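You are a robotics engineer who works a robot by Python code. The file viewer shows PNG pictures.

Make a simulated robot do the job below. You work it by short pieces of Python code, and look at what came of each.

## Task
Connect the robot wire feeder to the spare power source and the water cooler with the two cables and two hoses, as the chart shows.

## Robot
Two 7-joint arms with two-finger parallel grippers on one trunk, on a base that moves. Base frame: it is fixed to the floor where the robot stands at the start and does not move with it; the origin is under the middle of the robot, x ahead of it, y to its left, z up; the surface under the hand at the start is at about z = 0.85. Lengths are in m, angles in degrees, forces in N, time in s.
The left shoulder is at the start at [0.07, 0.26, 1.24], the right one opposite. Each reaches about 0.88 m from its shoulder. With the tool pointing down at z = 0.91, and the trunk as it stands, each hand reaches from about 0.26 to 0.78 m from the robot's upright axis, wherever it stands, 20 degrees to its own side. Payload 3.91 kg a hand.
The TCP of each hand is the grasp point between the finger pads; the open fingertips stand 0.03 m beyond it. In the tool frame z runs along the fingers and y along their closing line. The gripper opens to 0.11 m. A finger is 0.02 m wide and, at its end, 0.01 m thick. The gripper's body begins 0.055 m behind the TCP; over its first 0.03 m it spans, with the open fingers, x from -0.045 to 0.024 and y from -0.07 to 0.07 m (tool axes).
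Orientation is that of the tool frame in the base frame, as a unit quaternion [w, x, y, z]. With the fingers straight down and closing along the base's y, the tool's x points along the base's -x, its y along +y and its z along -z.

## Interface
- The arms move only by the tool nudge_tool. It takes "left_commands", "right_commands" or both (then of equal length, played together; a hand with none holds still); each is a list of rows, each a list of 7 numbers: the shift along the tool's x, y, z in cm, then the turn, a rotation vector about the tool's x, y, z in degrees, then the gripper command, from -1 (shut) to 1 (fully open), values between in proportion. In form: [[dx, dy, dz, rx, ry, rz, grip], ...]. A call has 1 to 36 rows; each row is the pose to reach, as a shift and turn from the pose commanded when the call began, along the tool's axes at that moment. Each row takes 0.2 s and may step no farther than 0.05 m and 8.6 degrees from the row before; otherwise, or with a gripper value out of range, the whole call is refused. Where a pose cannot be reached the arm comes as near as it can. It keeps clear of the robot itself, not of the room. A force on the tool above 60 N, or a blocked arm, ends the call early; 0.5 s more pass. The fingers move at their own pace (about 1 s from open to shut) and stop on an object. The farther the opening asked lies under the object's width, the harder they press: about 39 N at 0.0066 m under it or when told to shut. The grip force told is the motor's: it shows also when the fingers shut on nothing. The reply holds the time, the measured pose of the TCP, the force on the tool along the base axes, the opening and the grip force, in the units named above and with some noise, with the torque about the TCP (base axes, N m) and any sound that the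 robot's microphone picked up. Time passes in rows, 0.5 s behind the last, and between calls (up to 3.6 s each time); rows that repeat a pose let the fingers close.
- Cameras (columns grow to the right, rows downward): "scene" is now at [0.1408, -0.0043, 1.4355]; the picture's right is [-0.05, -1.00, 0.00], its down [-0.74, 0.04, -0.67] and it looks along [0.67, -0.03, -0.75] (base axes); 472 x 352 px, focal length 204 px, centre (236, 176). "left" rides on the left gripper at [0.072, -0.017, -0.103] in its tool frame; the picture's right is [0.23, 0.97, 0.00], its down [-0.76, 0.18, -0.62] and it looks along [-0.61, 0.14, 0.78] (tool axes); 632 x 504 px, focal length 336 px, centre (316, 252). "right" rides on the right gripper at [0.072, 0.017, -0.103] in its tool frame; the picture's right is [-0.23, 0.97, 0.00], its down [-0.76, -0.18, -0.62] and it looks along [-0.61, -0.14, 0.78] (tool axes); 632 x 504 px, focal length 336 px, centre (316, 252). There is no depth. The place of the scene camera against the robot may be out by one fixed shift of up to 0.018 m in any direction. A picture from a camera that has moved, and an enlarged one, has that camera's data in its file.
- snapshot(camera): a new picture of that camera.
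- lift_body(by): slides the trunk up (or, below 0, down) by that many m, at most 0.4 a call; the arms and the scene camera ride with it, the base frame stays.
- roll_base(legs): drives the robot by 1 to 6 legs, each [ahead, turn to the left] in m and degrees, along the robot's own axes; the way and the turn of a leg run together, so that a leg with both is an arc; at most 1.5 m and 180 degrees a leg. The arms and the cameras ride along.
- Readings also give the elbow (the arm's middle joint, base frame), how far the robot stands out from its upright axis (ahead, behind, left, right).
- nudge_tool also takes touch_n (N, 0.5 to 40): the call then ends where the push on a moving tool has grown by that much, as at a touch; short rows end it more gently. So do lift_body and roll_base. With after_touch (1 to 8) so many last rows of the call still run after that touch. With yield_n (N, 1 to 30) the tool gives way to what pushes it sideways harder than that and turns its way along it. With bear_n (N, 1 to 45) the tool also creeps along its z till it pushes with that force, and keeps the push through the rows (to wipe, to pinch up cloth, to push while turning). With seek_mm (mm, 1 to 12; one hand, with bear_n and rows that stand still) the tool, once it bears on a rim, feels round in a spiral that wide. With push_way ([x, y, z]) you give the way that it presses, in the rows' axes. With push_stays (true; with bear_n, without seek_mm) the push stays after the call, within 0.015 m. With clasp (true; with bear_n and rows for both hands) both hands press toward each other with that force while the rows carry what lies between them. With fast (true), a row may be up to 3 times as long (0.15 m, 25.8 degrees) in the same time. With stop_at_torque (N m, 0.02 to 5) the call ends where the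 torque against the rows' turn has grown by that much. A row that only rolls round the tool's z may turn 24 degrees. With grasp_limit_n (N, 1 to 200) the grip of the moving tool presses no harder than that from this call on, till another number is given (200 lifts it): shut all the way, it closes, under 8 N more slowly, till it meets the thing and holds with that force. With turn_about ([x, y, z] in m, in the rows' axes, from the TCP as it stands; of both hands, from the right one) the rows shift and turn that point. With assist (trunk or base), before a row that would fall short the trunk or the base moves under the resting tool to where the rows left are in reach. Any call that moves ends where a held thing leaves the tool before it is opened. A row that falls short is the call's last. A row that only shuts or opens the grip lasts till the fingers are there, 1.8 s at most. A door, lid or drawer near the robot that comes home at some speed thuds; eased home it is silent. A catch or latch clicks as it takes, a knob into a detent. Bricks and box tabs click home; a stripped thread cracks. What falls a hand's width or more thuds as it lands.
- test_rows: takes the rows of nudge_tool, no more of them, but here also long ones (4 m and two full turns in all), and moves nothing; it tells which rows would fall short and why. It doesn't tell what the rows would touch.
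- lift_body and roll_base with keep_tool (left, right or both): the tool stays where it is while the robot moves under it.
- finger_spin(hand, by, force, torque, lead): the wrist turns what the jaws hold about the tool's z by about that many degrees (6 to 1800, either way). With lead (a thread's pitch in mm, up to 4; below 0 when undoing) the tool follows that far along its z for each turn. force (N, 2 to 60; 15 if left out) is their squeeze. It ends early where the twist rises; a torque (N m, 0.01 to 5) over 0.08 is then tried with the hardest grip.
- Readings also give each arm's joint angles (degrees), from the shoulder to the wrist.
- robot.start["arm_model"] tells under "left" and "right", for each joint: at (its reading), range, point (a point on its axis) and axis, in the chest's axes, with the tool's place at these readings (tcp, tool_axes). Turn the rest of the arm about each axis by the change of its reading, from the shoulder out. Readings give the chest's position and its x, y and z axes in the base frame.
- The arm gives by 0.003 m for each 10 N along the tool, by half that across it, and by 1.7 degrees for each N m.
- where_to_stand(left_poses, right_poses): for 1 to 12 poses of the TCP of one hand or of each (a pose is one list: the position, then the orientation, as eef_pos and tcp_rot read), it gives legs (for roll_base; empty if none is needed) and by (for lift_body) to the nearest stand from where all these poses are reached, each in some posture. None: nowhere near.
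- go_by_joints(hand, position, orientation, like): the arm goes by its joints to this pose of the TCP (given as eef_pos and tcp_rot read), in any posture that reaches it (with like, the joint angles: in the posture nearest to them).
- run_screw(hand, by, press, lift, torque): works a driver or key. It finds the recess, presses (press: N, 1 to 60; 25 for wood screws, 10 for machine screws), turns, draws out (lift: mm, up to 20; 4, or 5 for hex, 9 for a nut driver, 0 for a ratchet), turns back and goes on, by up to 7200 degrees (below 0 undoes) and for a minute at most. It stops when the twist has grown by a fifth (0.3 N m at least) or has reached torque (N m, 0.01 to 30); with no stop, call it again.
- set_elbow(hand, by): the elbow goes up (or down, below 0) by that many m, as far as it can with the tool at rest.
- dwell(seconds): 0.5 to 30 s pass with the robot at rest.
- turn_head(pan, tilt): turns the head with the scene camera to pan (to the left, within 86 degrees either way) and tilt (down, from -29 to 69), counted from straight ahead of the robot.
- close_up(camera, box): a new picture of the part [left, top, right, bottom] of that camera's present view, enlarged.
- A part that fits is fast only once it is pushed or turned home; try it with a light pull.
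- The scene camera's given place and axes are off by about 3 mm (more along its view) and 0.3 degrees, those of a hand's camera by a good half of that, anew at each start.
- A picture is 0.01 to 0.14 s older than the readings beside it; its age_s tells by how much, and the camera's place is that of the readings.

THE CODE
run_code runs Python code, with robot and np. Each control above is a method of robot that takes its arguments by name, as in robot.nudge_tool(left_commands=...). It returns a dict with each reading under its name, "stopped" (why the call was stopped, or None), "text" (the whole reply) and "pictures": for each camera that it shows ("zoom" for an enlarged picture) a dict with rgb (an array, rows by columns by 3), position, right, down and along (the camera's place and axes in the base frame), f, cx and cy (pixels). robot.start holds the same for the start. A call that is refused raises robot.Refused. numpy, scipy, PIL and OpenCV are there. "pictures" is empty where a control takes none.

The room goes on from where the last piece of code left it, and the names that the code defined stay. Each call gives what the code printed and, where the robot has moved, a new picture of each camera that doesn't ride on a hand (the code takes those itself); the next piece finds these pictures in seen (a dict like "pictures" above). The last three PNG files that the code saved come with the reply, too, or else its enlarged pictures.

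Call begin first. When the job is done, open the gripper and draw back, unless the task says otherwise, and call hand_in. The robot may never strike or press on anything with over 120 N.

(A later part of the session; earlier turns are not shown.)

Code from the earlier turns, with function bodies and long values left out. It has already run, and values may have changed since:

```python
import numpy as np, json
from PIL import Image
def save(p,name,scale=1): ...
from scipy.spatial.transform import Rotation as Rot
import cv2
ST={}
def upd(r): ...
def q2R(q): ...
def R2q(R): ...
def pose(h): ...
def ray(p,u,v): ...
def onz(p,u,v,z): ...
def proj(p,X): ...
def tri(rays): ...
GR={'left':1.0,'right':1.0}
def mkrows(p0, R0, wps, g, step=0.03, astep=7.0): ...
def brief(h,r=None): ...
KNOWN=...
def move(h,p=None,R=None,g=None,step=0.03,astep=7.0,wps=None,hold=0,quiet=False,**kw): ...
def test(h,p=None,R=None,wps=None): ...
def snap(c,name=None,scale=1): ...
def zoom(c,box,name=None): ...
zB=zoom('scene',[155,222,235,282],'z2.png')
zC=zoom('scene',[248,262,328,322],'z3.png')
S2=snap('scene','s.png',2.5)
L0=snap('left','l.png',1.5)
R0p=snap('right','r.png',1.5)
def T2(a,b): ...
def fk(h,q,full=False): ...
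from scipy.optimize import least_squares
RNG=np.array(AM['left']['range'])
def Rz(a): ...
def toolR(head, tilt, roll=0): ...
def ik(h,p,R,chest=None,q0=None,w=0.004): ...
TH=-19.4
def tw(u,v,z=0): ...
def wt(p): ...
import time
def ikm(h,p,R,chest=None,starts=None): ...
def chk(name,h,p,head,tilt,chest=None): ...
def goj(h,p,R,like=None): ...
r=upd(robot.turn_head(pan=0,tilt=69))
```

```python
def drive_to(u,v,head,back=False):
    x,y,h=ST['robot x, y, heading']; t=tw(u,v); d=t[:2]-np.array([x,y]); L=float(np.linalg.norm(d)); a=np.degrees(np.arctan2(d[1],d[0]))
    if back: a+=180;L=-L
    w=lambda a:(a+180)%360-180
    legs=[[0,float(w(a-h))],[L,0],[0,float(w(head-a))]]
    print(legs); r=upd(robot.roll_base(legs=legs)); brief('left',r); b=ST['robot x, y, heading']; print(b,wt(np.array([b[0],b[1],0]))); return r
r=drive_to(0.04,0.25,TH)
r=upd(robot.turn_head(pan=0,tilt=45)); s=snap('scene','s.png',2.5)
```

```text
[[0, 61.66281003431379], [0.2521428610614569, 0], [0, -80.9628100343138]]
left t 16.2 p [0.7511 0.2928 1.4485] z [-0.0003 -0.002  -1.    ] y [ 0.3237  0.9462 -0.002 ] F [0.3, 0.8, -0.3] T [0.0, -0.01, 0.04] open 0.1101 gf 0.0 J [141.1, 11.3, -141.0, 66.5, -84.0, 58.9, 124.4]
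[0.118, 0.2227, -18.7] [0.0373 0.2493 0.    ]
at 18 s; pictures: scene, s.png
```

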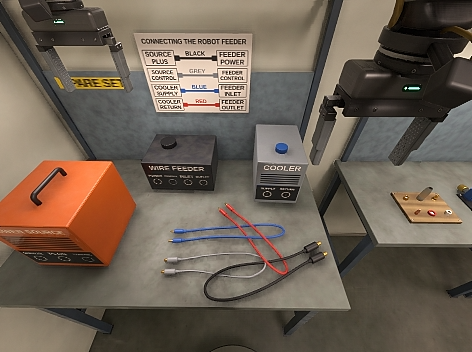

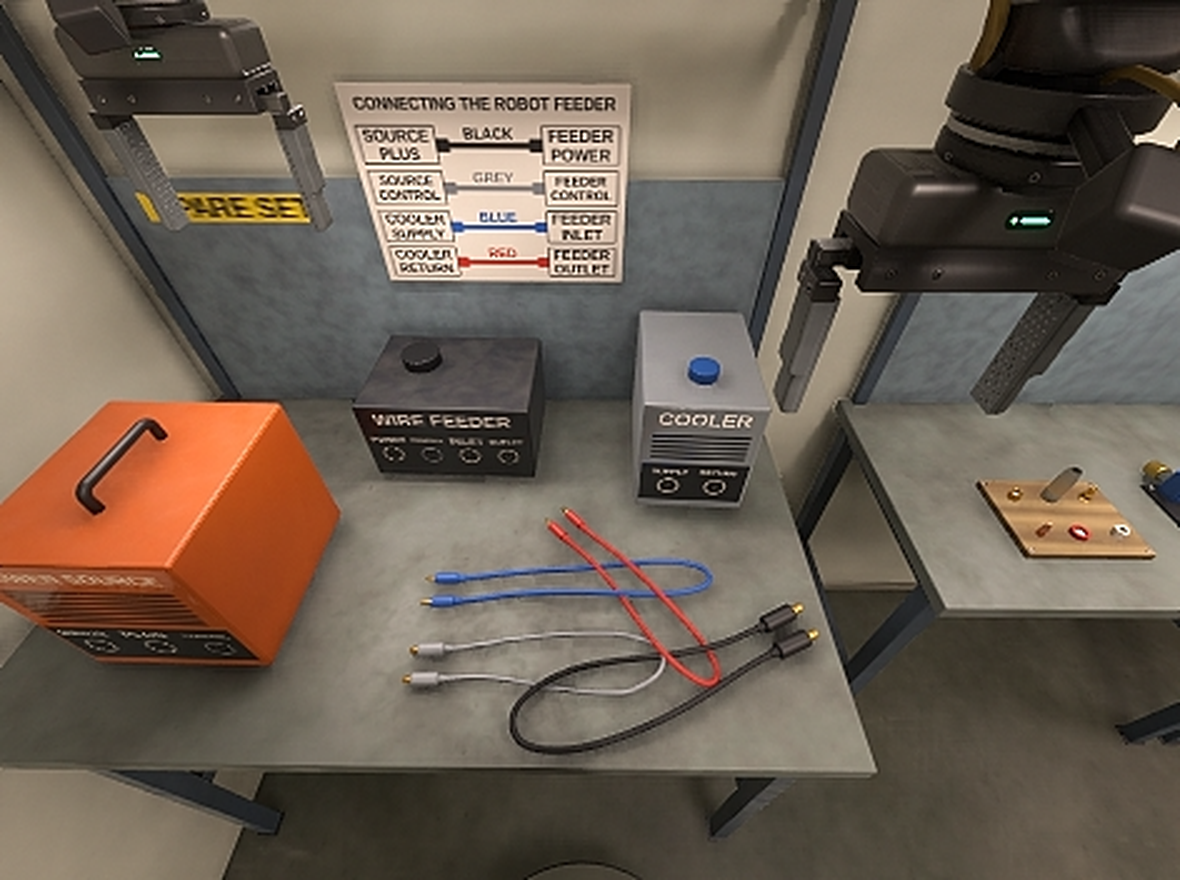

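```python
S3=s
NAT=[[0,30,0,110,-25,-45,25],[20,40,-30,110,-25,-45,55]]
for h,p,t in (('right',tw(0.54,-0.02,1.12),62),('left',tw(0.56,0.45,1.16),68)):
    m,q,e,ea,el=ikm(h,p,toolR(TH,t),starts=NAT); print(h,np.round(q),m,e,wt(el))
```

```text
right [  1.  18. -16. 137.  24. -74.   1.] 6.604955613939293 2.8495061976620207e-05 [ 0.1476 -0.1168  1.025 ]
left [ 50.  41. -66. 136. -42. -92. 114.] 7.948778951428177 1.904489472671112e-05 [0.3466 0.7421 1.204 ]
at 18 s; pictures: none, as the robot has not moved
```

```python
pR=tw(0.56,-0.02,1.12);pL=tw(0.62,0.48,1.19)
qR=ik('right',pR,toolR(TH,65),q0=[0,20,0,130,0,-70,0]); qL=ik('left',pL,toolR(TH,78),q0=[0,20,0,130,0,-70,0])
print(qR,wt(qR[3]),qL,wt(qL[3]))
r=goj('right',pR,toolR(TH,65),qR[0])
```

```text
(array([  5.8642,  28.1536, -28.4902, 133.8467,  33.2788, -68.3006,
         6.6792]), np.float64(1.8259018131558628e-05), np.float64(0.0026481071406739103), array([ 0.108 , -0.223 ,  1.0514])) [ 0.1759 -0.1744  1.0514] (array([ 17.9816,  18.0951, -33.8024, 127.4711,  44.173 , -60.2294,
        -7.9436]), np.float64(1.2741767725833446e-05), np.float64(0.002919115149123798), array([0.434 , 0.4972, 1.0482])) [0.2442 0.6132 1.0482]
right t 23.1 p [ 0.5207 -0.2051  1.1194] z [ 0.8551 -0.3012 -0.422 ] y [0.3331 0.9429 0.002 ] F [0.4, -0.9, -0.4] T [0.04, 0.0, 0.03] open 0.11 gf 0.1 J [18.9, 39.4, -54.2, 134.0, 61.4, -67.8, 2.4]
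at 23 s; pictures: scene
```

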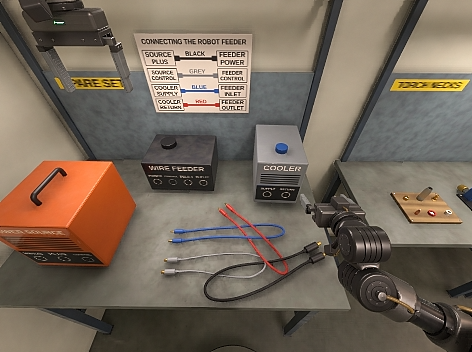

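```python
r=goj('left',pL,toolR(TH,78),qL[0]); print(wt(np.array(ST['left_elbow'])))
L1=snap('left','l.png',1.5);R1=snap('right','r.png',1.5)
```

```text
left t 26.9 p [0.7461 0.2474 1.1889] z [ 0.9246 -0.3183 -0.2095] y [ 0.3253  0.9456 -0.0008] F [0.9, 0.2, -0.4] T [0.01, 0.0, 0.05] open 0.1101 gf 0.1 J [103.1, 29.2, -132.6, 127.3, -45.4, -89.0, 171.6]
[0.4421 0.6779 1.4427]
at 27 s; pictures: scene, l.png, r.png
```

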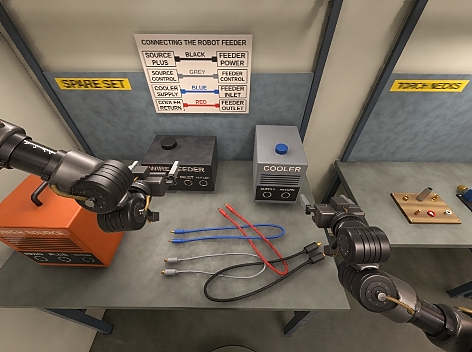

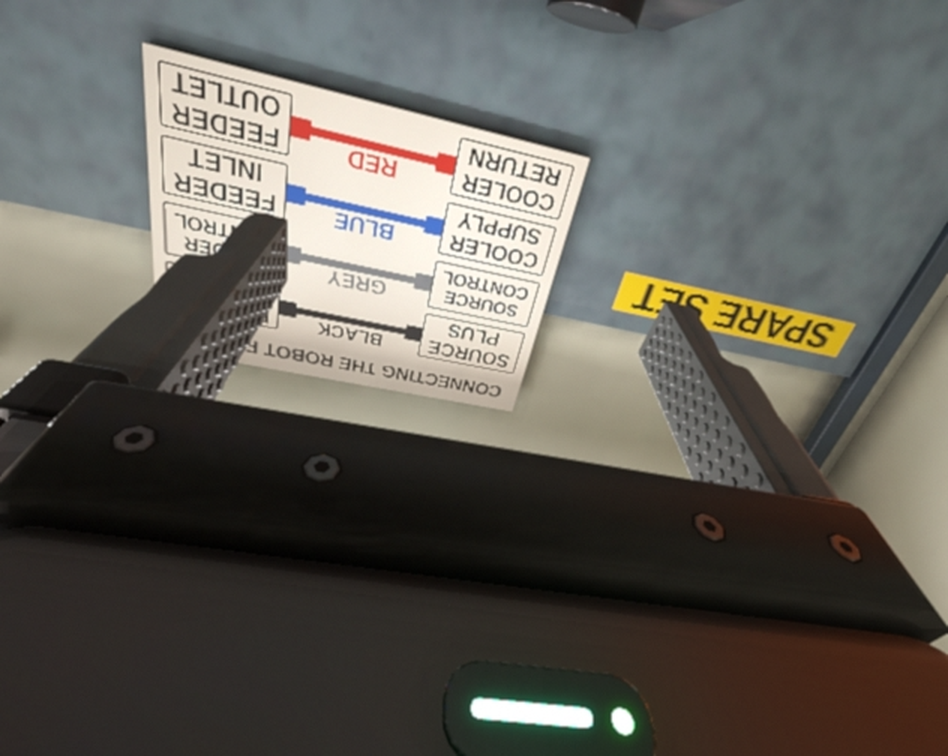

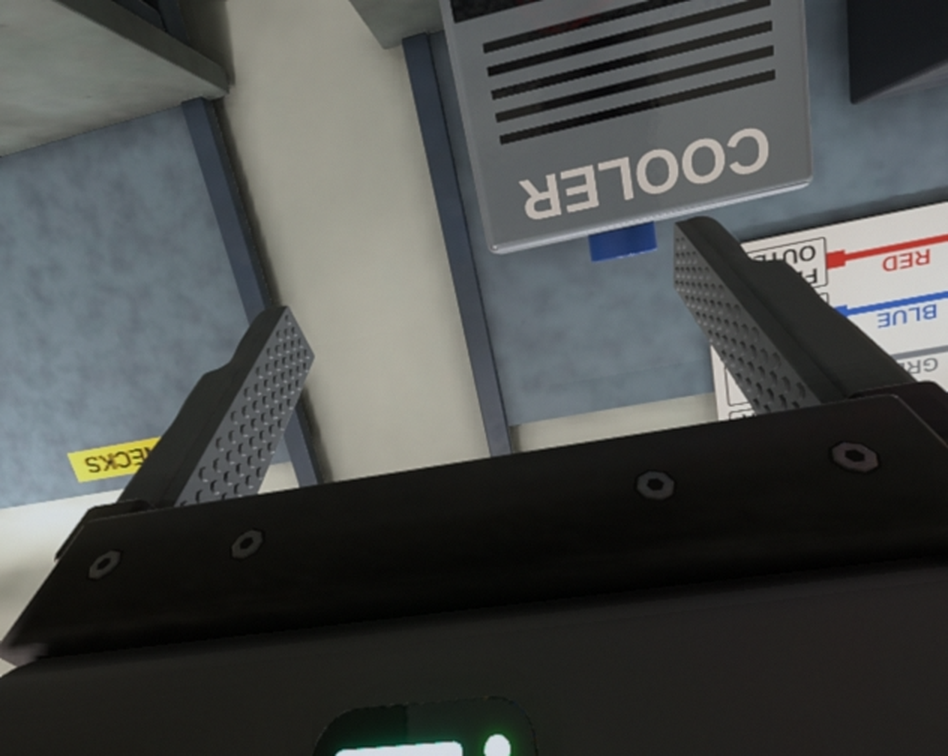

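```python
def flip(p):
    H,W=p['rgb'].shape[:2]
    q=dict(p);q['rgb']=np.ascontiguousarray(p['rgb'][::-1,::-1]);q['right']=-np.array(p['right']);q['down']=-np.array(p['down']);q['cx']=W-p['cx'];q['cy']=H-p['cy'];return q
def scl(p,k):
    q=dict(p);im=Image.fromarray(p['rgb']);q['rgb']=np.array(im.resize((int(im.width*k),int(im.height*k)),Image.LANCZOS))
    for a in('f','cx','cy'): q[a]=p[a]*k
    return q
def look(c,name=None,k=None):
    p=robot.snapshot(camera=c)['pictures'][c]
    if c!='scene': p=flip(p)
    p=scl(p,k or (2.5 if c=='scene' else 1.5))
    if name: save(p,name)
    return p
def zat(c,X,half,name=None,k=None,uv=None):
    # enlarged picture centred on base point X, half-width in native px
    p=robot.snapshot(camera=c)['pictures'][c]
    H,W=p['rgb'].shape[:2]; u,v=proj(p,X) if uv is None else uv
    hh=half*H/W
    u=np.clip(u,half,W-half);v=np.clip(v,hh,H-hh)
    z=robot.close_up(camera=c,box=[int(round(a)) for a in(u-half,v-hh,u+half,v+hh)])['pictures']['zoom']
    if c!='scene': z=flip(z)
    z=scl(z,k or (2 if c=='scene' else 1.5))
    if name: save(z,name)
    return z
pL2=tw(0.56,0.46,1.05)
test('left',pL2,toolR(TH,45))
print(ik('left',pL2,toolR(TH,45),q0=[0,20,0,130,0,-70,0]))
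```

```text
4 every row is in reach
(array([ 16.6784,  25.3672, -41.939 , 124.1293,  28.7133, -86.137 ,
        18.691 ]), np.float64(1.0055782399592404e-05), np.float64(0.002459217179520003), array([0.4337, 0.5416, 1.0585]))
at 27 s; pictures: scene
```

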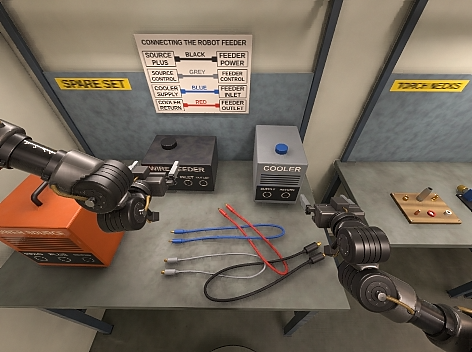

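```python
r=move('left',tw(0.54,0.46,1.06),toolR(TH,42)); print(wt(np.array(ST['left_elbow'])))
r=move('right',tw(0.53,0.10,1.03),toolR(TH,0)); print(wt(np.array(ST['right_elbow'])))
L1=look('left','l.png');R1=look('right','r.png')
```

```text
left t 29.0 p [0.6604 0.2558 1.0626] z [ 0.6341 -0.2215 -0.7408] y [0.3343 0.9424 0.0045] F [0.3, 0.3, 0.0] T [0.01, 0.04, -0.04] open 0.1101 gf 0.1 J [25.9, 32.7, -58.1, 128.7, 43.3, -93.1, 19.7]
  > left joints allow a turn about the tool's z of: [190.0, -150.0]
[0.2682 0.6937 1.0974]
right t 31.9 p [ 0.527  -0.1455  1.0766] z [ 0.5249 -0.1872 -0.8303] y [ 0.3341  0.9425 -0.0013] F [0.5, -0.6, 0.3] T [-0.01, 0.0, 0.03] open 0.11 gf 0.0 J [11.2, -6.5, 1.6, 127.5, -21.8, -105.6, 17.6]
  > right hand out of reach, approached as far as the arm can: row 6 (row 6: the arm would meet the robot's body; short by 0.018 m and 8.0 degrees)
  > right joints allow a turn about the tool's z of: [150.0, 0.0]
[0.2189 0.0329 1.0233]
at 32 s; pictures: scene, l.png, r.png
```

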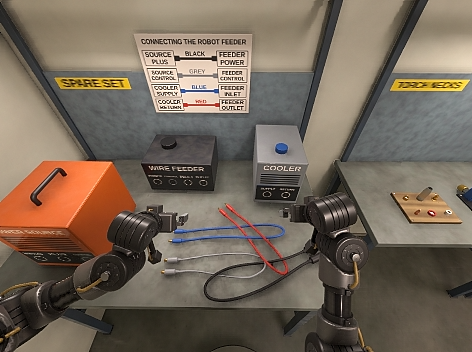

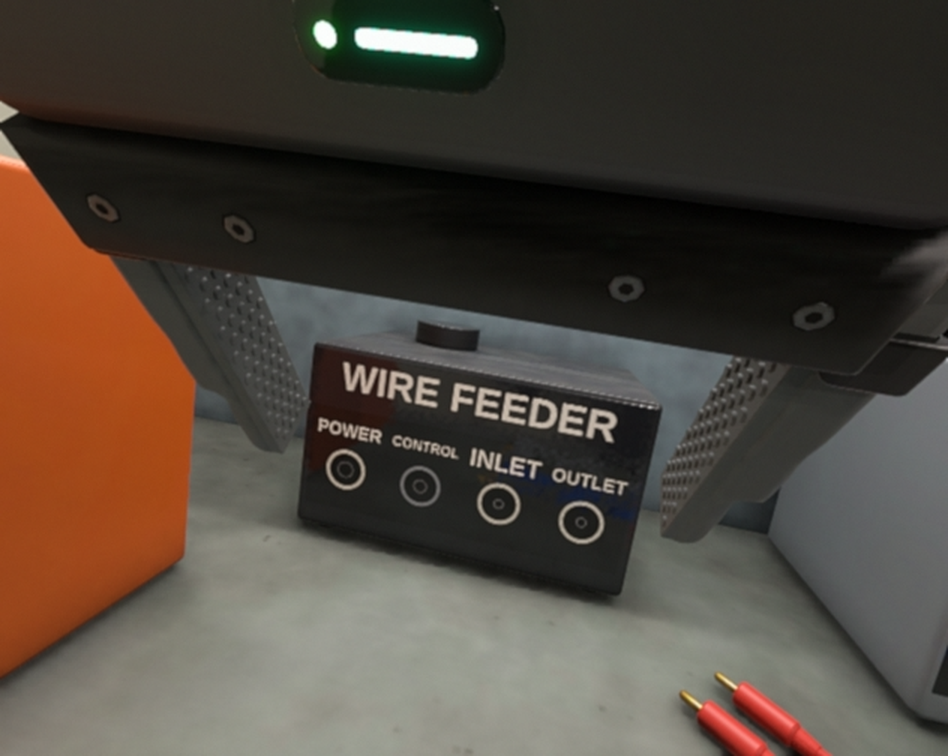

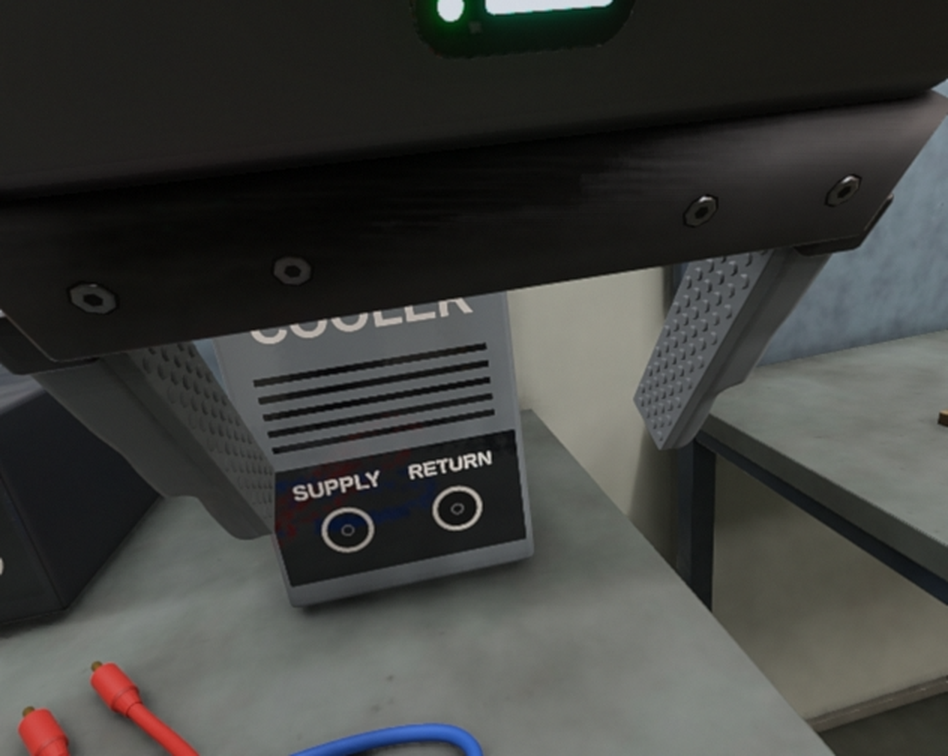

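```python
def TT(*obs):
    X,e=tri([ray(p,u,v) for p,u,v in obs]); return X,np.round(np.array(e)*1000,1)
SK={}
for n,a,b,c in [('POWER',(82,175),(424,427),(345.5,469.5)),('FCTRL',(157.5,196),(376,405),(420,486)),('INLET',(237,216),(326,381),(498.5,504)),('OUTLET',(321,238.5),(272,356),(581,522.5))]:
    X,e=TT((zB,*a),(L0,b[0]/1.5,b[1]/1.5),(L1,*c)); SK[n]=X; print(n,X,wt(X),e)
for n,a,b,c in [('SUPPLY',(151.5,176.5),(575,416),(348,530)),('RETURN',(289,218),(512,409),(457.5,508.5))]:
    X,e=TT((zC,*a),(R0p,b[0]/1.5,b[1]/1.5),(R1,*c)); SK[n]=X; print(n,X,wt(X),e)
print('red1 tip',TT((L1,682,693),(R1,28,710)),'red2 tip',TT((L1,717,675),(R1,96,664)))
za=zat('scene',None,28,'z1.png',uv=(270,262)); zb=zat('scene',None,28,'z2.png',uv=(250,232)); zc=zat('scene',None,28,'z3.png',uv=(222,272))
```

```text
POWER [0.9597 0.2972 0.9263] [0.8065 0.5991 0.9263] [5.4 3.7 4.6]
FCTRL [0.9342 0.2333 0.927 ] [0.8037 0.5303 0.927 ] [4.9 4.8 3.7]
INLET [0.9101 0.1703 0.927 ] [0.8018 0.4629 0.927 ] [4.2 4.3 3.7]
OUTLET [0.8874 0.1071 0.926 ] [0.8014 0.3958 0.926 ] [3.5 4.1 3.3]
SUPPLY [ 0.7649 -0.1445  0.9037] [0.7695 0.1178 0.9037] [10.2  3.3  7.1]
RETURN [ 0.7254 -0.2185  0.912 ] [0.7568 0.0349 0.912 ] [11.2  4.9  6.5]
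red1 tip (array([0.7888, 0.0633, 0.8583]), array([1.2, 1.2])) red2 tip (array([0.8029, 0.0279, 0.8597]), array([1.5, 1.5]))
at 32 s; pictures: z1.png, z2.png, z3.png
```

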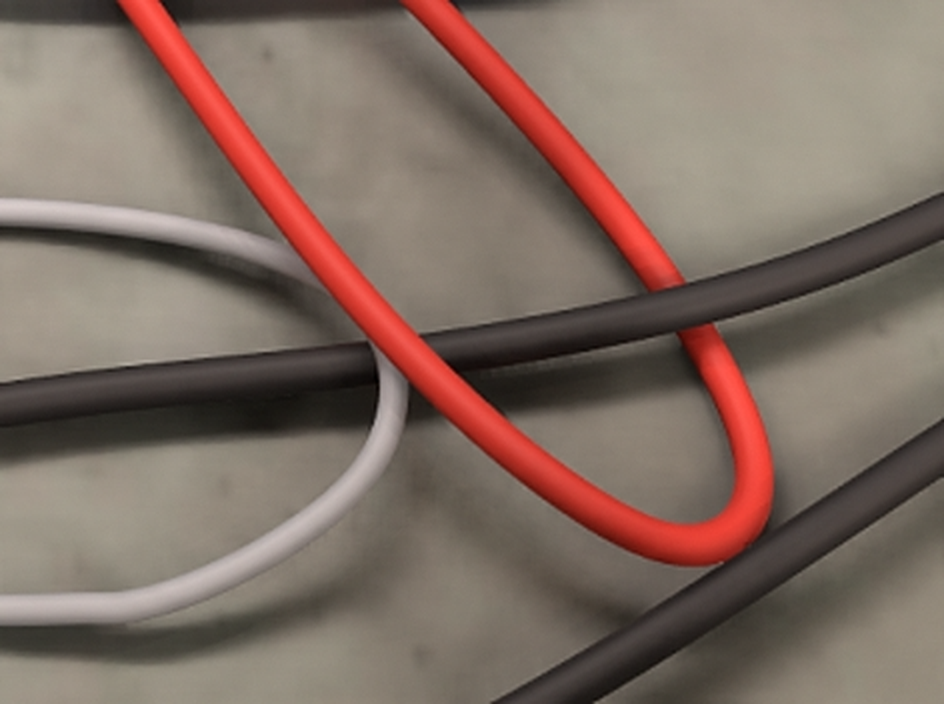

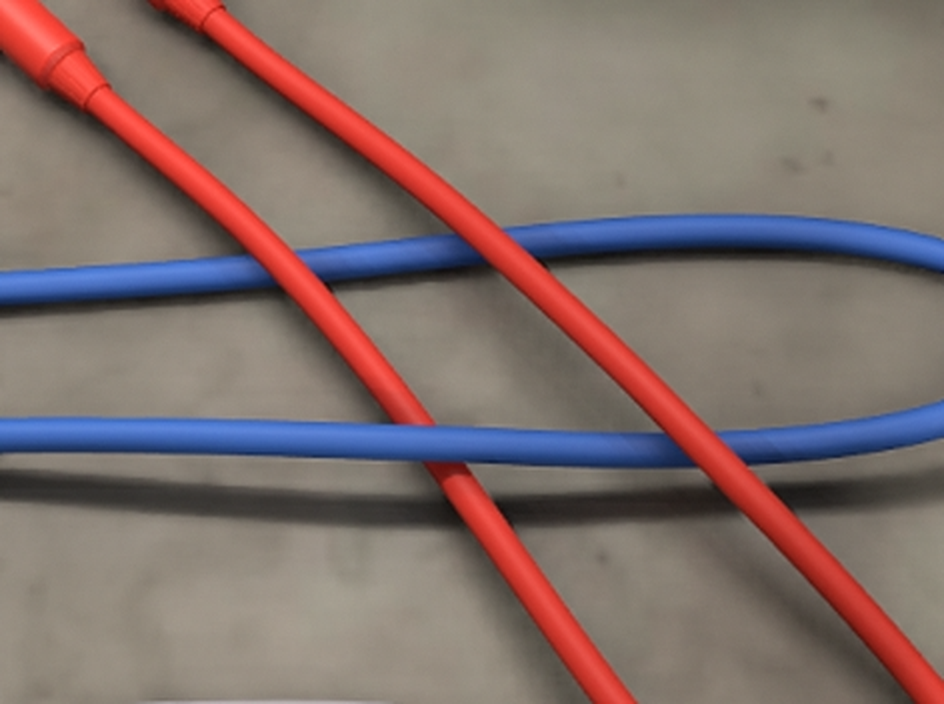

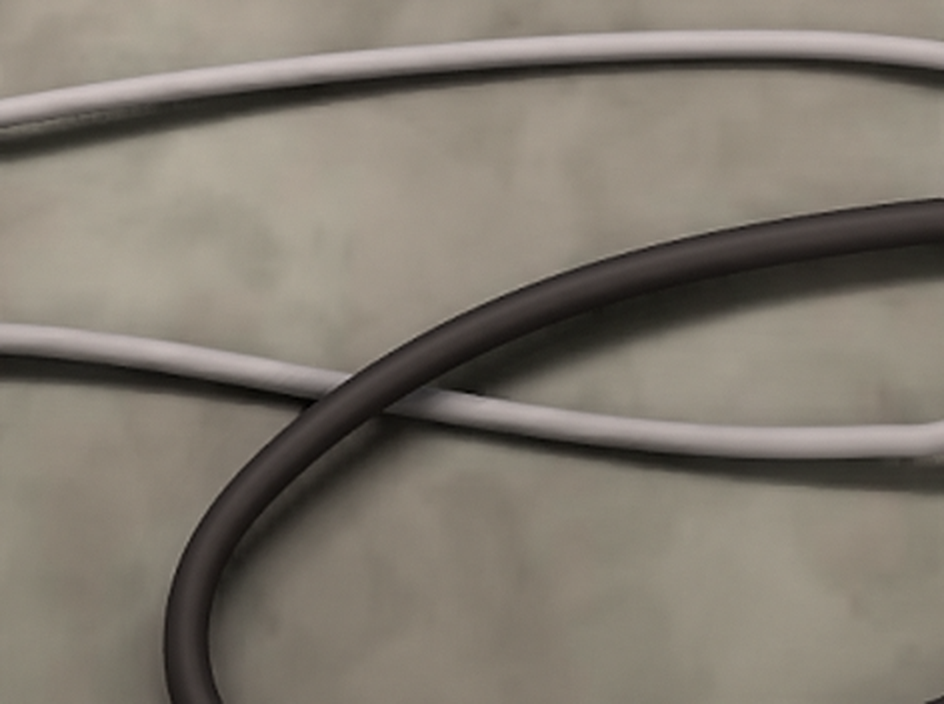

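```python
r=upd(robot.set_elbow(hand='right',by=0.16)); brief('right',r); print(wt(np.array(ST['right_elbow'])))
for n,b,c in [('POWER',(424,427),(345.5,469.5)),('FCTRL',(376,405),(420,486)),('INLET',(326,381),(498.5,504)),('OUTLET',(272,356),(581,522.5))]:
    X,e=TT((L0,b[0]/1.5,b[1]/1.5),(L1,*c)); SK[n]=X; print(n,X,wt(X),e)
for n,b,c in [('SUPPLY',(575,416),(348,530)),('RETURN',(512,409),(457.5,508.5))]:
    X,e=TT((R0p,b[0]/1.5,b[1]/1.5),(R1,*c)); SK[n]=X; print(n,X,wt(X),e)
zf=zat('scene',(SK['FCTRL']+SK['INLET'])/2,40,'z1.png'); zco=zat('scene',SK['SUPPLY'],40,'z2.png')
for n in SK: print(n,proj(zf,SK[n]),proj(zco,SK[n]))
```

```text
right t 34.4 p [ 0.5274 -0.1452  1.0764] z [ 0.5253 -0.1854 -0.8305] y [0.3336 0.9427 0.0006] F [-0.3, -0.2, -0.2] T [0.02, 0.04, 0.04] open 0.11 gf 0.0 J [50.8, 35.3, -87.4, 126.4, 83.5, -108.5, 5.0]
[ 0.3674 -0.1997  1.1812]
POWER [0.9722 0.2953 0.9176] [0.8189 0.6014 0.9176] [0.6 0.6]
FCTRL [0.9476 0.2297 0.9176] [0.8175 0.5314 0.9176] [0.4 0.4]
INLET [0.9219 0.1652 0.9175] [0.8147 0.462  0.9175] [0.3 0.3]
OUTLET [0.8979 0.1006 0.9172] [0.8135 0.3932 0.9172] [0.2 0.2]
SUPPLY [ 0.7555 -0.1485  0.914 ] [0.7619 0.1108 0.914 ] [0.3 0.3]
RETURN [ 0.7237 -0.2233  0.9157] [0.7568 0.0298 0.9157] [1. 1.]
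POWER [202.6826 343.0029] [-818.1174  225.6029]
FCTRL [383.1885 347.0969] [-637.6115  229.6969]
INLET [561.8587 353.7222] [-458.9413  236.3222]
OUTLET [740.71   357.9622] [-280.09    240.5622]
SUPPLY [1491.2372  472.0142] [470.4372 354.6142]
RETURN [1714.9162  481.4969] [694.1162 364.0969]
at 34 s; pictures: scene, z1.png, z2.png
```

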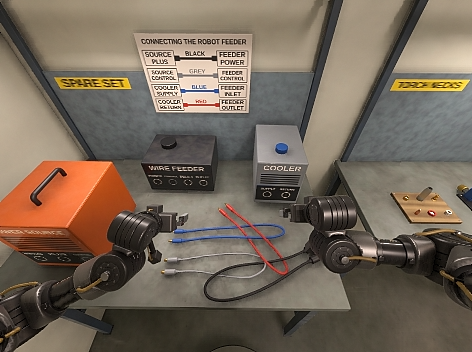

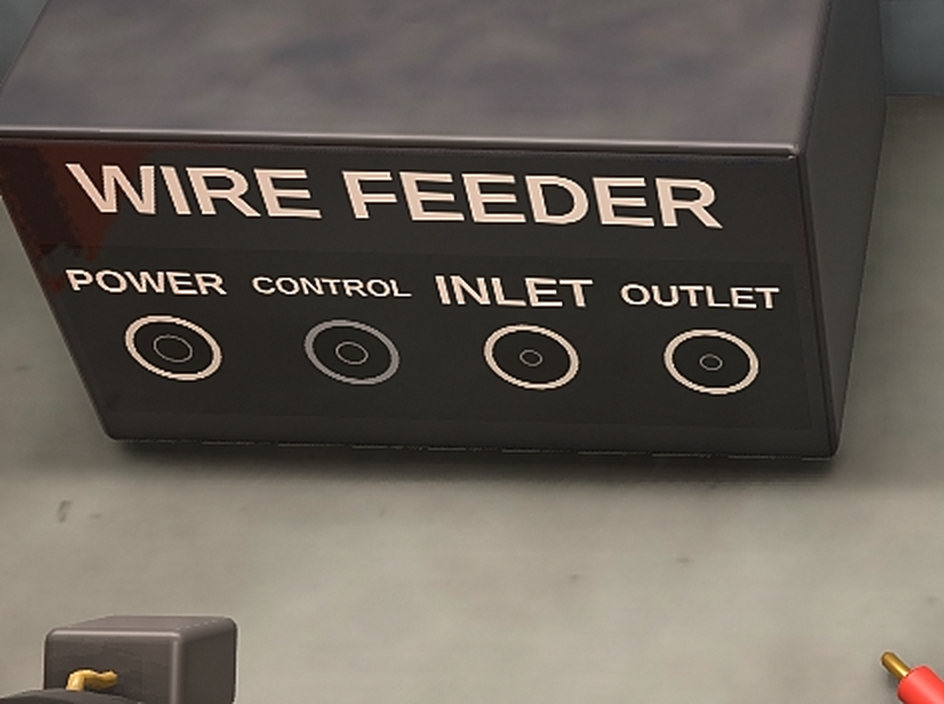

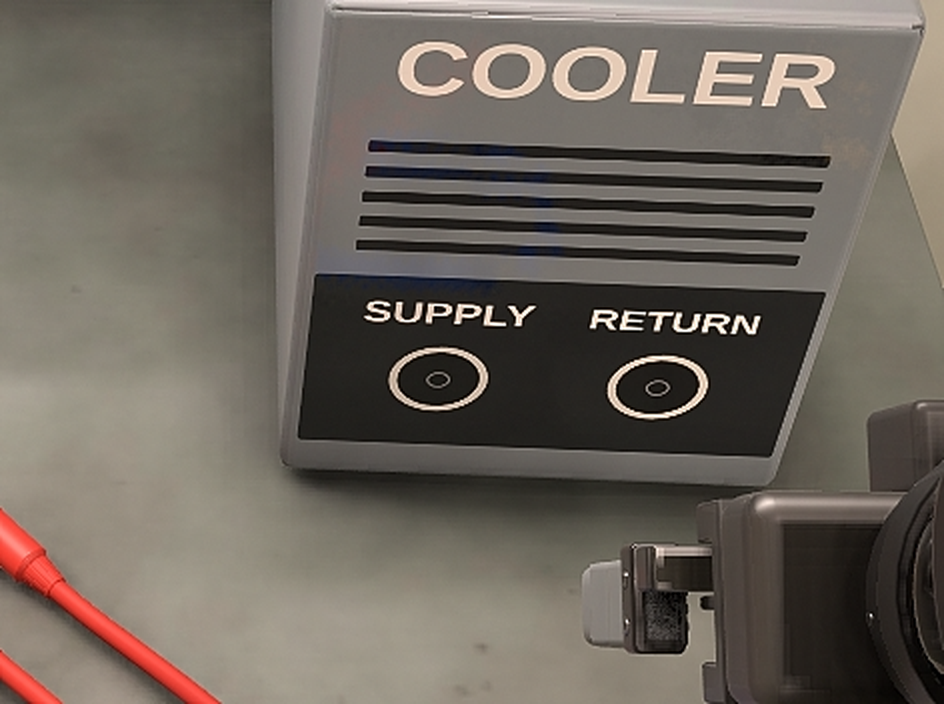

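```python
obs=[(zf,-18.7,'POWER',(173,348)),(zf,-18.7,'FCTRL',(351,352.5)),(zf,-18.7,'INLET',(531,357.5)),(zf,-18.7,'OUTLET',(711,362)),(zco,-18.7,'SUPPLY',(438,379.5)),(zco,-18.7,'RETURN',(657.5,387.5)),
(zB,0,'POWER',(82,175)),(zB,0,'FCTRL',(157.5,196)),(zB,0,'INLET',(237,216)),(zB,0,'OUTLET',(321,238.5)),(zC,0,'SUPPLY',(151.5,176.5)),(zC,0,'RETURN',(289,218))]
def res(d):
    o=[]
    for p,hd,n,uv in obs:
        q=dict(p);q['position']=p['position']+Rz(hd)@d
        o+=list((proj(q,SK[n])-uv)/p['f']*900)
    return np.r_[o,d*100]
f=least_squares(res,np.zeros(3)); DS=f.x; print(DS,np.round(f.fun,1))
def fix(p):
    q=dict(p);q['position']=p['position']+Rz(ST['robot x, y, heading'][2])@DS;return q
_look,_zat=look,zat
def look(c,name=None,k=None):
    p=_look(c,name,k); return fix(p) if c=='scene' else p
def zat(c,X,half,name=None,k=None,uv=None):
    if c=='scene' and X is not None: X=np.array(X)-Rz(ST['robot x, y, heading'][2])@DS
    p=_zat(c,X,half,name,k,uv); return fix(p) if c=='scene' else p
za=fix(za)
for uv in((450,385),(560,487),(640,535),(720,545),(752,480),(700,350),(640,630),(800,520),(385,440)): print(uv,wt(onz(za,*uv,0.872)))
```

```text
[ 0.0007 -0.0131  0.003 ] [-1.   0.6 -0.2  0.5 -0.8  1.1 -1.4  1.  -1.4 -6.8 -0.1 -6.2 -0.8  3.3
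 -0.4  2.7 -1.1  4.4 -1.7  4.3  2.9 -2.6  4.1 -2.3  0.1 -1.3  0.3]
(450, 385) [0.4735 0.127  0.872 ]
(560, 487) [0.4532 0.1067 0.872 ]
(640, 535) [0.4439 0.0918 0.872 ]
(720, 545) [0.4422 0.076  0.872 ]
(752, 480) [0.455  0.0674 0.872 ]
(700, 350) [0.4813 0.074  0.872 ]
(640, 630) [0.4259 0.0943 0.872 ]
(800, 520) [0.4472 0.059  0.872 ]
(385, 440) [0.4622 0.1415 0.872 ]
at 34 s; pictures: none, as the robot has not moved
```

```python
def grip(w): return float(np.clip(w/0.11*2-1,-1,1))
def tipgoal(E,R): return np.array(E)-R[:,2]*0.03   # TCP for fingertip centre at E
Rg=toolR(TH+50,20); Eg=tw(0.456,0.109,0.862)
ph=tipgoal(Eg,Rg)+[0,0,0.075]
test('right',ph,Rg)
r=move('right',ph,Rg,g=grip(0.024)); print(wt(np.array(ST['right_elbow'])))
R2=look('right','r.png')
test('right',wps=[(tipgoal(Eg,Rg),Rg),(tw(0.38,0.04,1.05),Rg),(tw(0.36,0.02,1.28),Rg)])
```

```text
7 right hand would fall short: row 1, 2, 3, 4, 5, 6, 7 (row 1: the arm would meet the robot's body; short by 0.009 m and 3.0 degrees; another posture of the arm reaches the last pose; with assist the robot looks for a place from which the rows are in reach)
right t 35.5 p [ 0.5224 -0.1373  1.067 ] z [ 0.5204 -0.1497 -0.8407] y [ 0.2613  0.9652 -0.0101] F [-0.1, -0.1, 0.3] T [0.01, -0.02, 0.01] open 0.0244 gf 0.1 J [47.3, 34.5, -84.1, 126.6, 84.6, -108.1, -2.5]
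  > right hand out of reach, approached as far as the arm can: row 1 (row 1: the arm would meet the robot's body; short by 0.006 m and 2.0 degrees)
  > right joints allow a turn about the tool's z of: [170.0, 0.0]
[ 0.3634 -0.1968  1.1664]
15 right hand would fall short: row 1, 2, 3, 4, 5, 6, 7, 8, 9, 10, 11, 12, 13, 14, 15 (row 1: the arm would meet the robot's body; short by 0.034 m and 8.0 degrees; the last pose is in reach with the trunk moved by -0.15 m; with assist the robot looks for a place from which the rows are in reach)
at 35 s; pictures: scene, r.png
```

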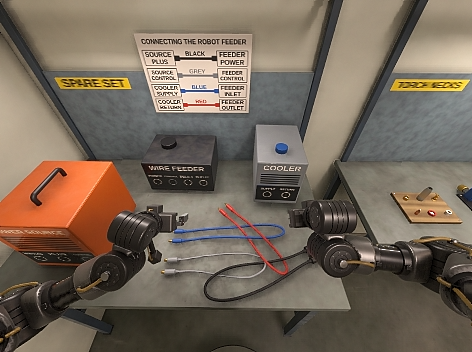

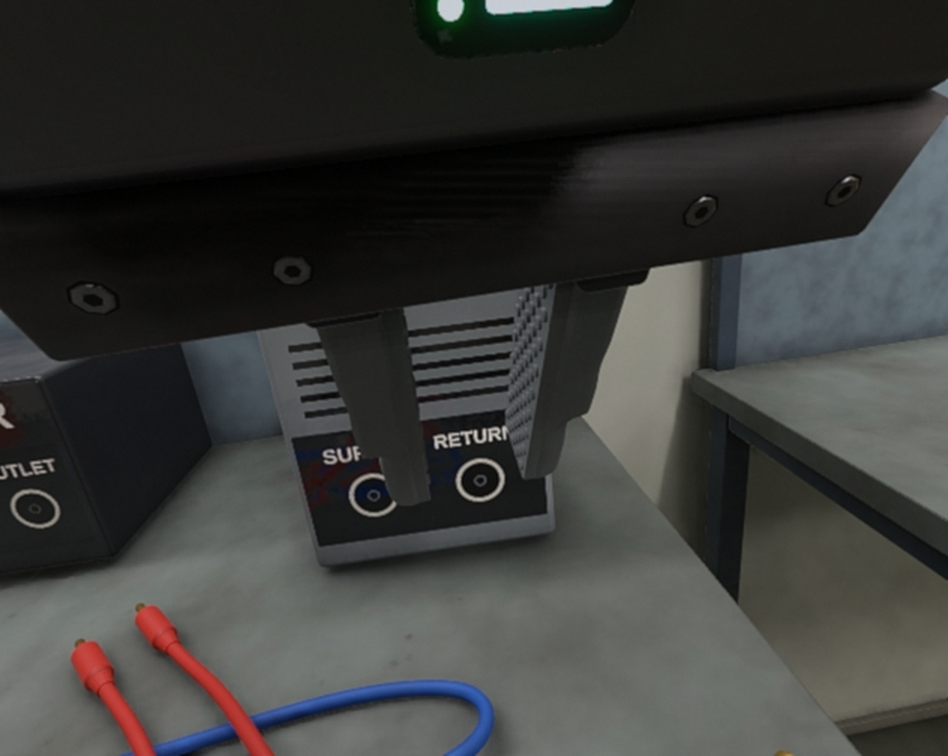

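```python
def mkfk(h):
    p0,R0,pts,axs=fk(h,[0]*7,True)
    K=[np.array([[0,-a[2],a[1]],[a[2],0,-a[0]],[-a[1],a[0],0]]) for a in axs];K2=[k@k for k in K]
    def f(q): # q (N,7) deg
        q=np.radians(q);N=len(q);R=np.tile(np.eye(3),(N,1,1));t=np.zeros((N,3));P=[];A=[]
        for i in range(7):
            P.append(R@pts[i]+t);A.append(R@axs[i])
            Ri=np.eye(3)+np.sin(q[:,i])[:,None,None]*K[i]+(1-np.cos(q[:,i]))[:,None,None]*K2[i]
            t=t+np.einsum('nij,nj->ni',R,pts[i]-Ri@pts[i]);R=R@Ri
        return R@p0+t,R@R0,np.stack(P,1),np.stack(A,1)
    return f
FK={h:mkfk(h) for h in('left','right')}
LO=RNG[:,0].copy();HI=RNG[:,1].copy();LO[5]=-104;HI[5]=104;LO[1]=-12
rng=np.random.default_rng(0)
SEEDS=np.column_stack([rng.uniform(-20,140,60),rng.uniform(0,80,60),rng.uniform(-140,60,60),rng.uniform(50,120,60),rng.uniform(-60,60,60),rng.uniform(-70,50,60),rng.uniform(-120,120,60)])
def iks(h,p,R,chest=None,seeds=None):
    if chest is None: cp,cR=np.array(ST['chest position']),np.array(ST['chest axes']).T
    else: cp,cR=np.array(chest[:3]),Rz(chest[3])
    pl=cR.T@(np.array(p)-cp); Rl=cR.T@R
    q=(SEEDS if seeds is None else np.array(seeds,float)).copy()
    for it in range(40):
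        a,b,P,A=FK[h](q)
        e=np.concatenate([pl-a,0.2*Rot.from_matrix(Rl@b.transpose(0,2,1)).as_rotvec()],1)
        J=np.concatenate([np.cross(A,a[:,None]-P),0.2*A],2).transpose(0,2,1)
        dq=np.degrees(np.einsum('nji,nj->ni',J,np.linalg.solve(J@J.transpose(0,2,1)+1e-4*np.eye(6),e[...,None])[...,0]))
        dq*=np.minimum(1,25/np.maximum(np.abs(dq).max(1),1e-9))[:,None]
        q=np.clip(q+dq,LO,HI)
    ok=np.linalg.norm(e,axis=1)<0.002
    m=np.minimum(q-LO,HI-q).min(1)
    el=P[:,3]@cR.T+cp
    idx=[i for i in np.argsort(-m) if ok[i]]
    return [(m[i],q[i],el[i]) for i in idx]
def chest(u,v,z,hd=0): 
    b=tw(u,v); return [b[0],b[1],z,TH+hd]
def show(h,p,R,ch=None,n=1,name=''):
    s=iks(h,p,R,ch)
    if not s: print(name,h,'none')
    for m,q,el in s[:n]: print(name,h,'m%.0f'%m,np.round(q),'el',np.round(wt(el),2),'n',len(s))
t=time.time()
for u0 in(0.037,-0.08):
  for zc in(1.39,1.25):
    print(u0,zc)
    ch=chest(u0,0.25,zc)
    show('right',tipgoal(Eg,Rg),Rg,ch)
    show('right',tw(0.40,0.05,1.08),Rg,ch)
    show('right',tw(0.40,0.05,1.28),Rg,ch)
    show('right',tw(0.45,0.10,1.28),toolR(TH+50,60),ch)
print(time.time()-t)
```

```text
0.037 1.39
 right m35 [ 54.  36. -95. 109. -49. -40.  94.] el [ 0.37 -0.21  1.2 ] n 40
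 right m0 [ 112.   29. -147.  143.  -28.  -34.  128.] el [ 0.43 -0.18  1.49] n 8
 right none
 right none
0.037 1.25
 right m15 [ 76.  35. -97. 129. -69. -31. 126.] el [ 0.42 -0.2   1.17] n 33
 right none
 right m9 [ 160.   42. -116.  135.  -52.   37.  143.] el [ 0.22 -0.24  1.53] n 33
 right none
-0.08 1.39
 right m40 [  66.   28. -104.   88.  -42.  -21.   90.] el [ 0.31 -0.16  1.24] n 38
 right m23 [  90.   42. -104.  121.  -60.  -16.  114.] el [ 0.29 -0.24  1.38] n 34
 right m19 [ 123.   42. -106.  125.  -64.   12.  127.] el [ 0.25 -0.24  1.55] n 35
 right m15 [ 62.  45. -39. 129. -69. -20. 105.] el [ 0.25 -0.26  1.28] n 39
-0.08 1.25
 right m34 [  89.   30. -113.  106.  -49.  -14.  111.] el [ 0.33 -0.18  1.23] n 34
 right m18 [ 111.   42. -102.  126.  -66.    3.  125.] el [ 0.27 -0.24  1.35] n 35
 right m20 [ 143.   37. -112.  113.  -64.   34.  123.] el [ 0.19 -0.22  1.5 ] n 33
 right m20 [101.  50. -65. 124. -61.  -4. 121.] el [ 0.25 -0.28  1.31] n 39
1.180802583694458
at 35 s; pictures: none, as the robot has not moved
```

```python
r=upd(robot.roll_base(legs=[[-0.12,0]])); brief('right',r); print(ST['robot x, y, heading'],ST['chest position'])
ph=tipgoal(Eg,Rg)+[0,0,0.14]
show('right',ph,Rg,n=3)
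r=goj('right',ph,Rg,iks('right',ph,Rg)[0][1])
def move(h,p=None,R=None,g=None,step=0.03,astep=7.0,wps=None,hold=0,quiet=False,check=True,**kw):
    p0,R0=pose(h)
    gg=GR[h] if g is None else g
    if wps is None: wps=[(p0 if p is None else p, R0 if R is None else R)]
    rows=mkrows(p0,R0,wps,gg,step,astep)
    rows+= [rows[-1]]*hold
    if len(rows)>36: raise Exception('too many rows %d'%len(rows))
    if check:
        t=robot.test_rows(**{h+'_commands':rows})['text']
        if 'every row is in reach' not in t: raise Exception(t)
    GR[h]=gg
    r=upd(robot.nudge_tool(**{h+'_commands':rows},**kw))
    if not quiet or r.get('stopped'): brief(h,r)
    return r
def brief(h,r=None):
    p,R=pose(h); z=R[:,2];y=R[:,1]
    hd=np.degrees(np.arctan2(-y[0],y[1]))-TH; tl=np.degrees(np.arctan2(z@Rz(hd+TH)[:,0],-z[2]))
    print(h,'t',ST['time_s'],'tcp(uv)',wt(p),'head %.1f tilt %.1f roll %.1f'%(hd,tl,np.degrees(np.arcsin(y[2]))),'F(uv)',np.round(wt(np.array(ST[h+'_wrist_force'])),1),'T',ST[h+'_ft_torque'],'open',ST[h+'_opening'],'gf',ST[h+'_gripper_force'],'J',np.round(ST[h+'_joint angles']).astype(int).tolist(),'el',np.round(wt(np.array(ST[h+'_elbow'])),2))
    if r is not None:
        if r.get('stopped'): print('  STOPPED:',r['stopped'])
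        for l in r['text'].split('\n'):
            k=l.split(':')[0]
            if k not in KNOWN: print('  >',l)
R2=look('right','r.png')
```

```text
right t 36.9 p [ 0.4095 -0.0995  1.0665] z [ 0.5172 -0.1467 -0.8432] y [ 0.2588  0.9659 -0.0094] F [0.7, 0.5, -0.1] T [-0.01, 0.01, 0.0] open 0.0244 gf 0.2 J [47.3, 34.6, -84.2, 126.7, 84.4, -108.1, -2.2]
[0.0069, 0.2635, -18.8] [0.0114, 0.2596, 1.3871]
 right m34 [  90.   31. -113.  107.  -49.  -15.  112.] el [ 0.34 -0.18  1.37] n 34
 right m34 [  90.   31. -113.  107.  -49.  -15.  112.] el [ 0.34 -0.18  1.37] n 34
 right m33 [  88.   31. -110.  107.  -51.  -16.  111.] el [ 0.33 -0.18  1.36] n 34
right t 40.5 p [ 0.4565 -0.0542  1.0308] z [ 0.2944  0.1705 -0.9403] y [-0.5087  0.8609 -0.0032] F [0.3, 0.1, 0.3] T [-0.03, -0.04, -0.03] open 0.0244 gf 0.0 J [88.5, 31.2, -110.1, 106.5, -51.6, -15.0, 110.9]
at 41 s; pictures: scene, r.png
```

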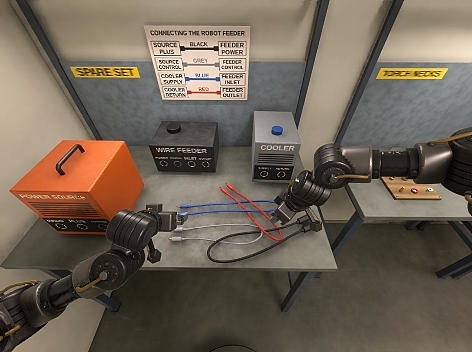

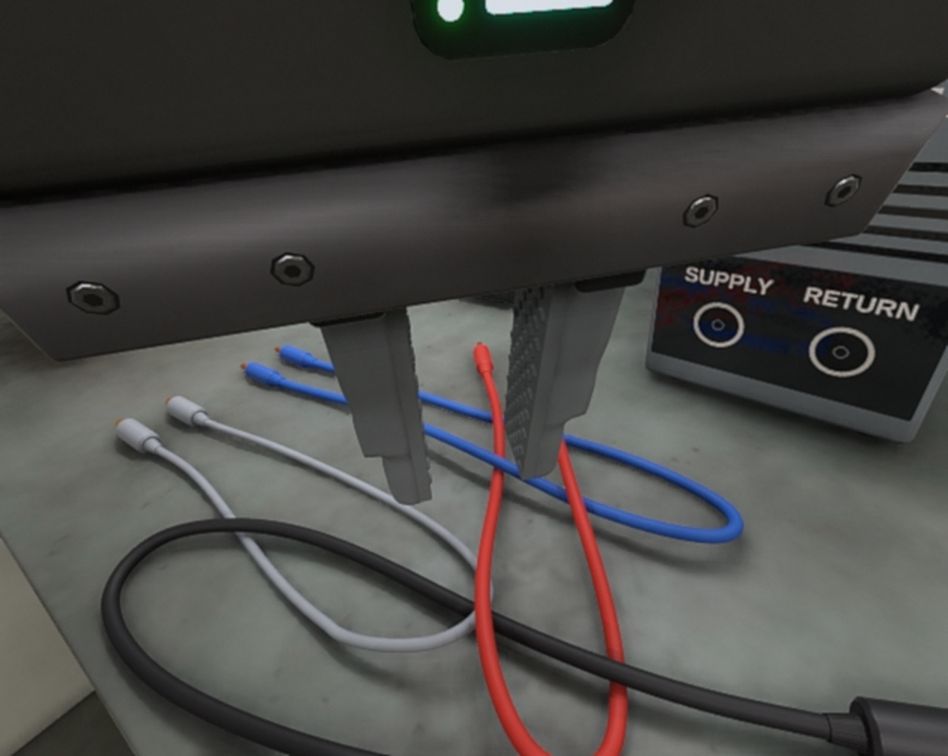

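```python
r=move('right',tipgoal(Eg,Rg)+[0,0,0.05],Rg)
R3=look('right',None)
def mark(p,pts,name):
    im=p['rgb'].copy()
    for X in pts:
        u,v=proj(p,X); cv2.drawMarker(im,(int(round(u)),int(round(v))),(0,255,0),cv2.MARKER_CROSS,12,1)
    Image.fromarray(im).save(name)
mark(R3,[onz(za,525,458,z) for z in(0.855,0.865,0.875,0.885,0.895)],'r.png')
print([wt(onz(za,525,458,z)) for z in(0.855,0.865,0.875,0.885,0.895)])
```

```text
right t 41.9 tcp(uv) [0.4507 0.1032 0.9405] head 50.1 tilt 20.1 roll 0.2 F(uv) [0.4 0.4 0.4] T [0.0, 0.02, 0.02] open 0.0244 gf 0.0 J [79, 29, -113, 97, -42, -18, 102] el [ 0.33 -0.17  1.3 ]
  > right joints allow a turn about the tool's z of: [80.0, -290.0]
[array([0.4653, 0.1102, 0.855 ]), array([0.4615, 0.1119, 0.865 ]), array([0.4577, 0.1137, 0.875 ]), array([0.4539, 0.1154, 0.885 ]), array([0.4501, 0.1171, 0.895 ])]
at 42 s; pictures: scene, r.png
```

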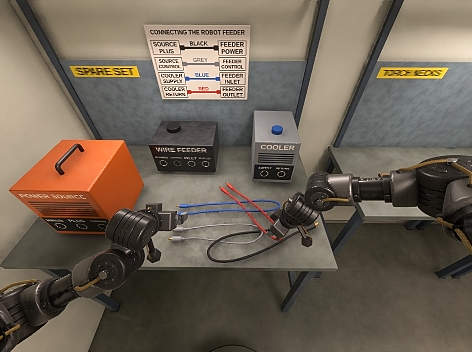

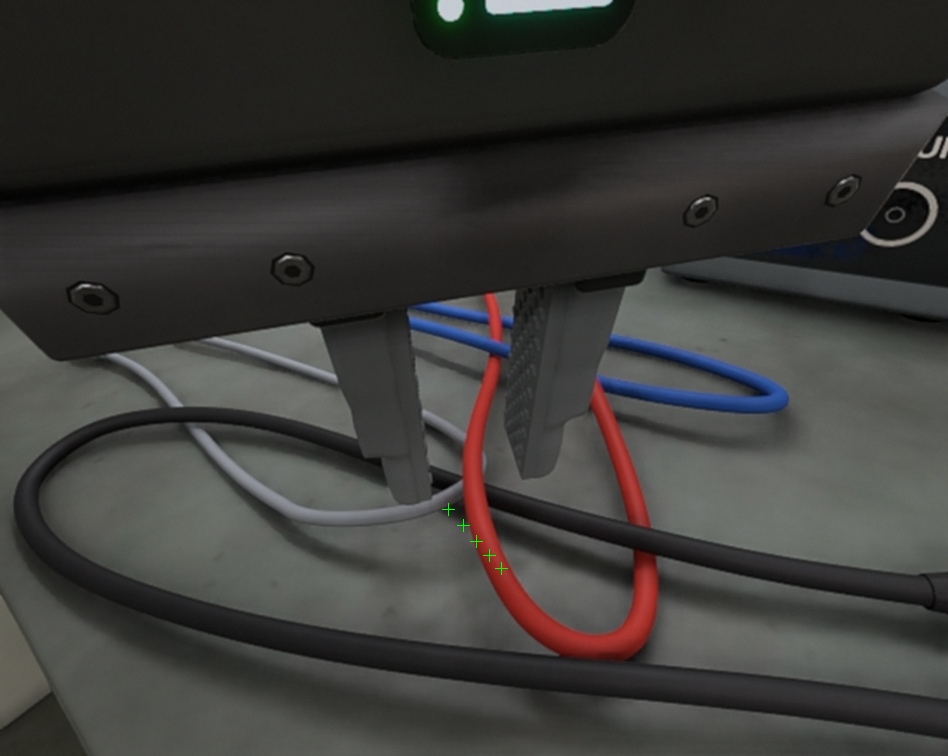

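```python
Eg=tw(0.4575,0.106,0.860)
r=move('right',tipgoal(Eg,Rg),Rg,touch_n=4,step=0.01)
R4=look('right','r.png')
```

```text
right t 44.6 tcp(uv) [0.4502 0.0968 0.886 ] head 50.1 tilt 20.1 roll 0.3 F(uv) [ 0.2 -0.6  0.6] T [0.0, 0.0, 0.0] open 0.0244 gf 0.0 J [72, 28, -114, 90, -37, -18, 95] el [ 0.32 -0.16  1.26]
  > right joints allow a turn about the tool's z of: [90.0, -280.0]
at 45 s; pictures: scene, r.png
```

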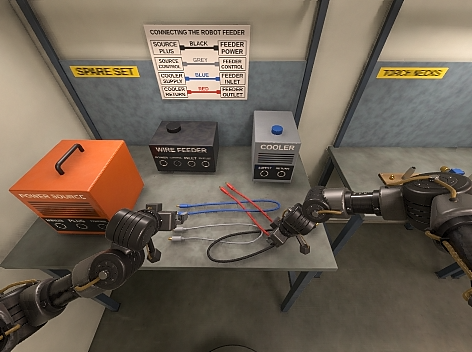

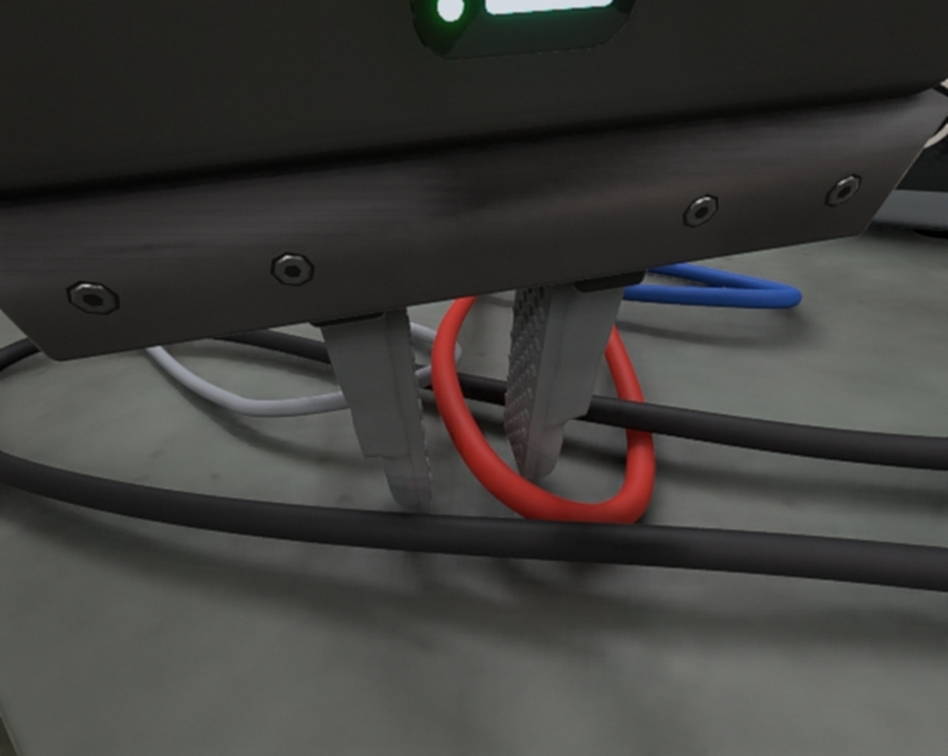

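```python
r=move('right',g=-1,grasp_limit_n=20,hold=3)
r=move('right',tw(0.42,0.075,0.96),Rg,step=0.012,touch_n=8)
R4=look('right','r.png'); s=zat('scene',tw(0.55,0.2,0.86),90,'s.png')
```

```text
right t 46.5 tcp(uv) [0.4498 0.0967 0.8867] head 50.3 tilt 19.8 roll -0.1 F(uv) [-0.7  0.2  0.5] T [-0.02, -0.05, 0.05] open 0.0075 gf 29.7 J [72, 28, -114, 90, -37, -18, 95] el [ 0.32 -0.15  1.27]
  > left_mean force: [-0.04, 0.13, -0.13]
  > right_mean force: [0.09, 0.04, 0.18]
  > right joints allow a turn about the tool's z of: [90.0, -280.0]
right t 50.4 tcp(uv) [0.421  0.0744 0.9602] head 49.7 tilt 20.1 roll 0.2 F(uv) [ 0.8  0.6 -2.2] T [-0.03, 0.03, -0.01] open 0.0075 gf 29.1 J [80, 35, -113, 106, -44, -21, 103] el [ 0.31 -0.2   1.32]
  > right joints allow a turn about the tool's z of: [70.0, -280.0]
at 52 s; pictures: scene, r.png, s.png
```

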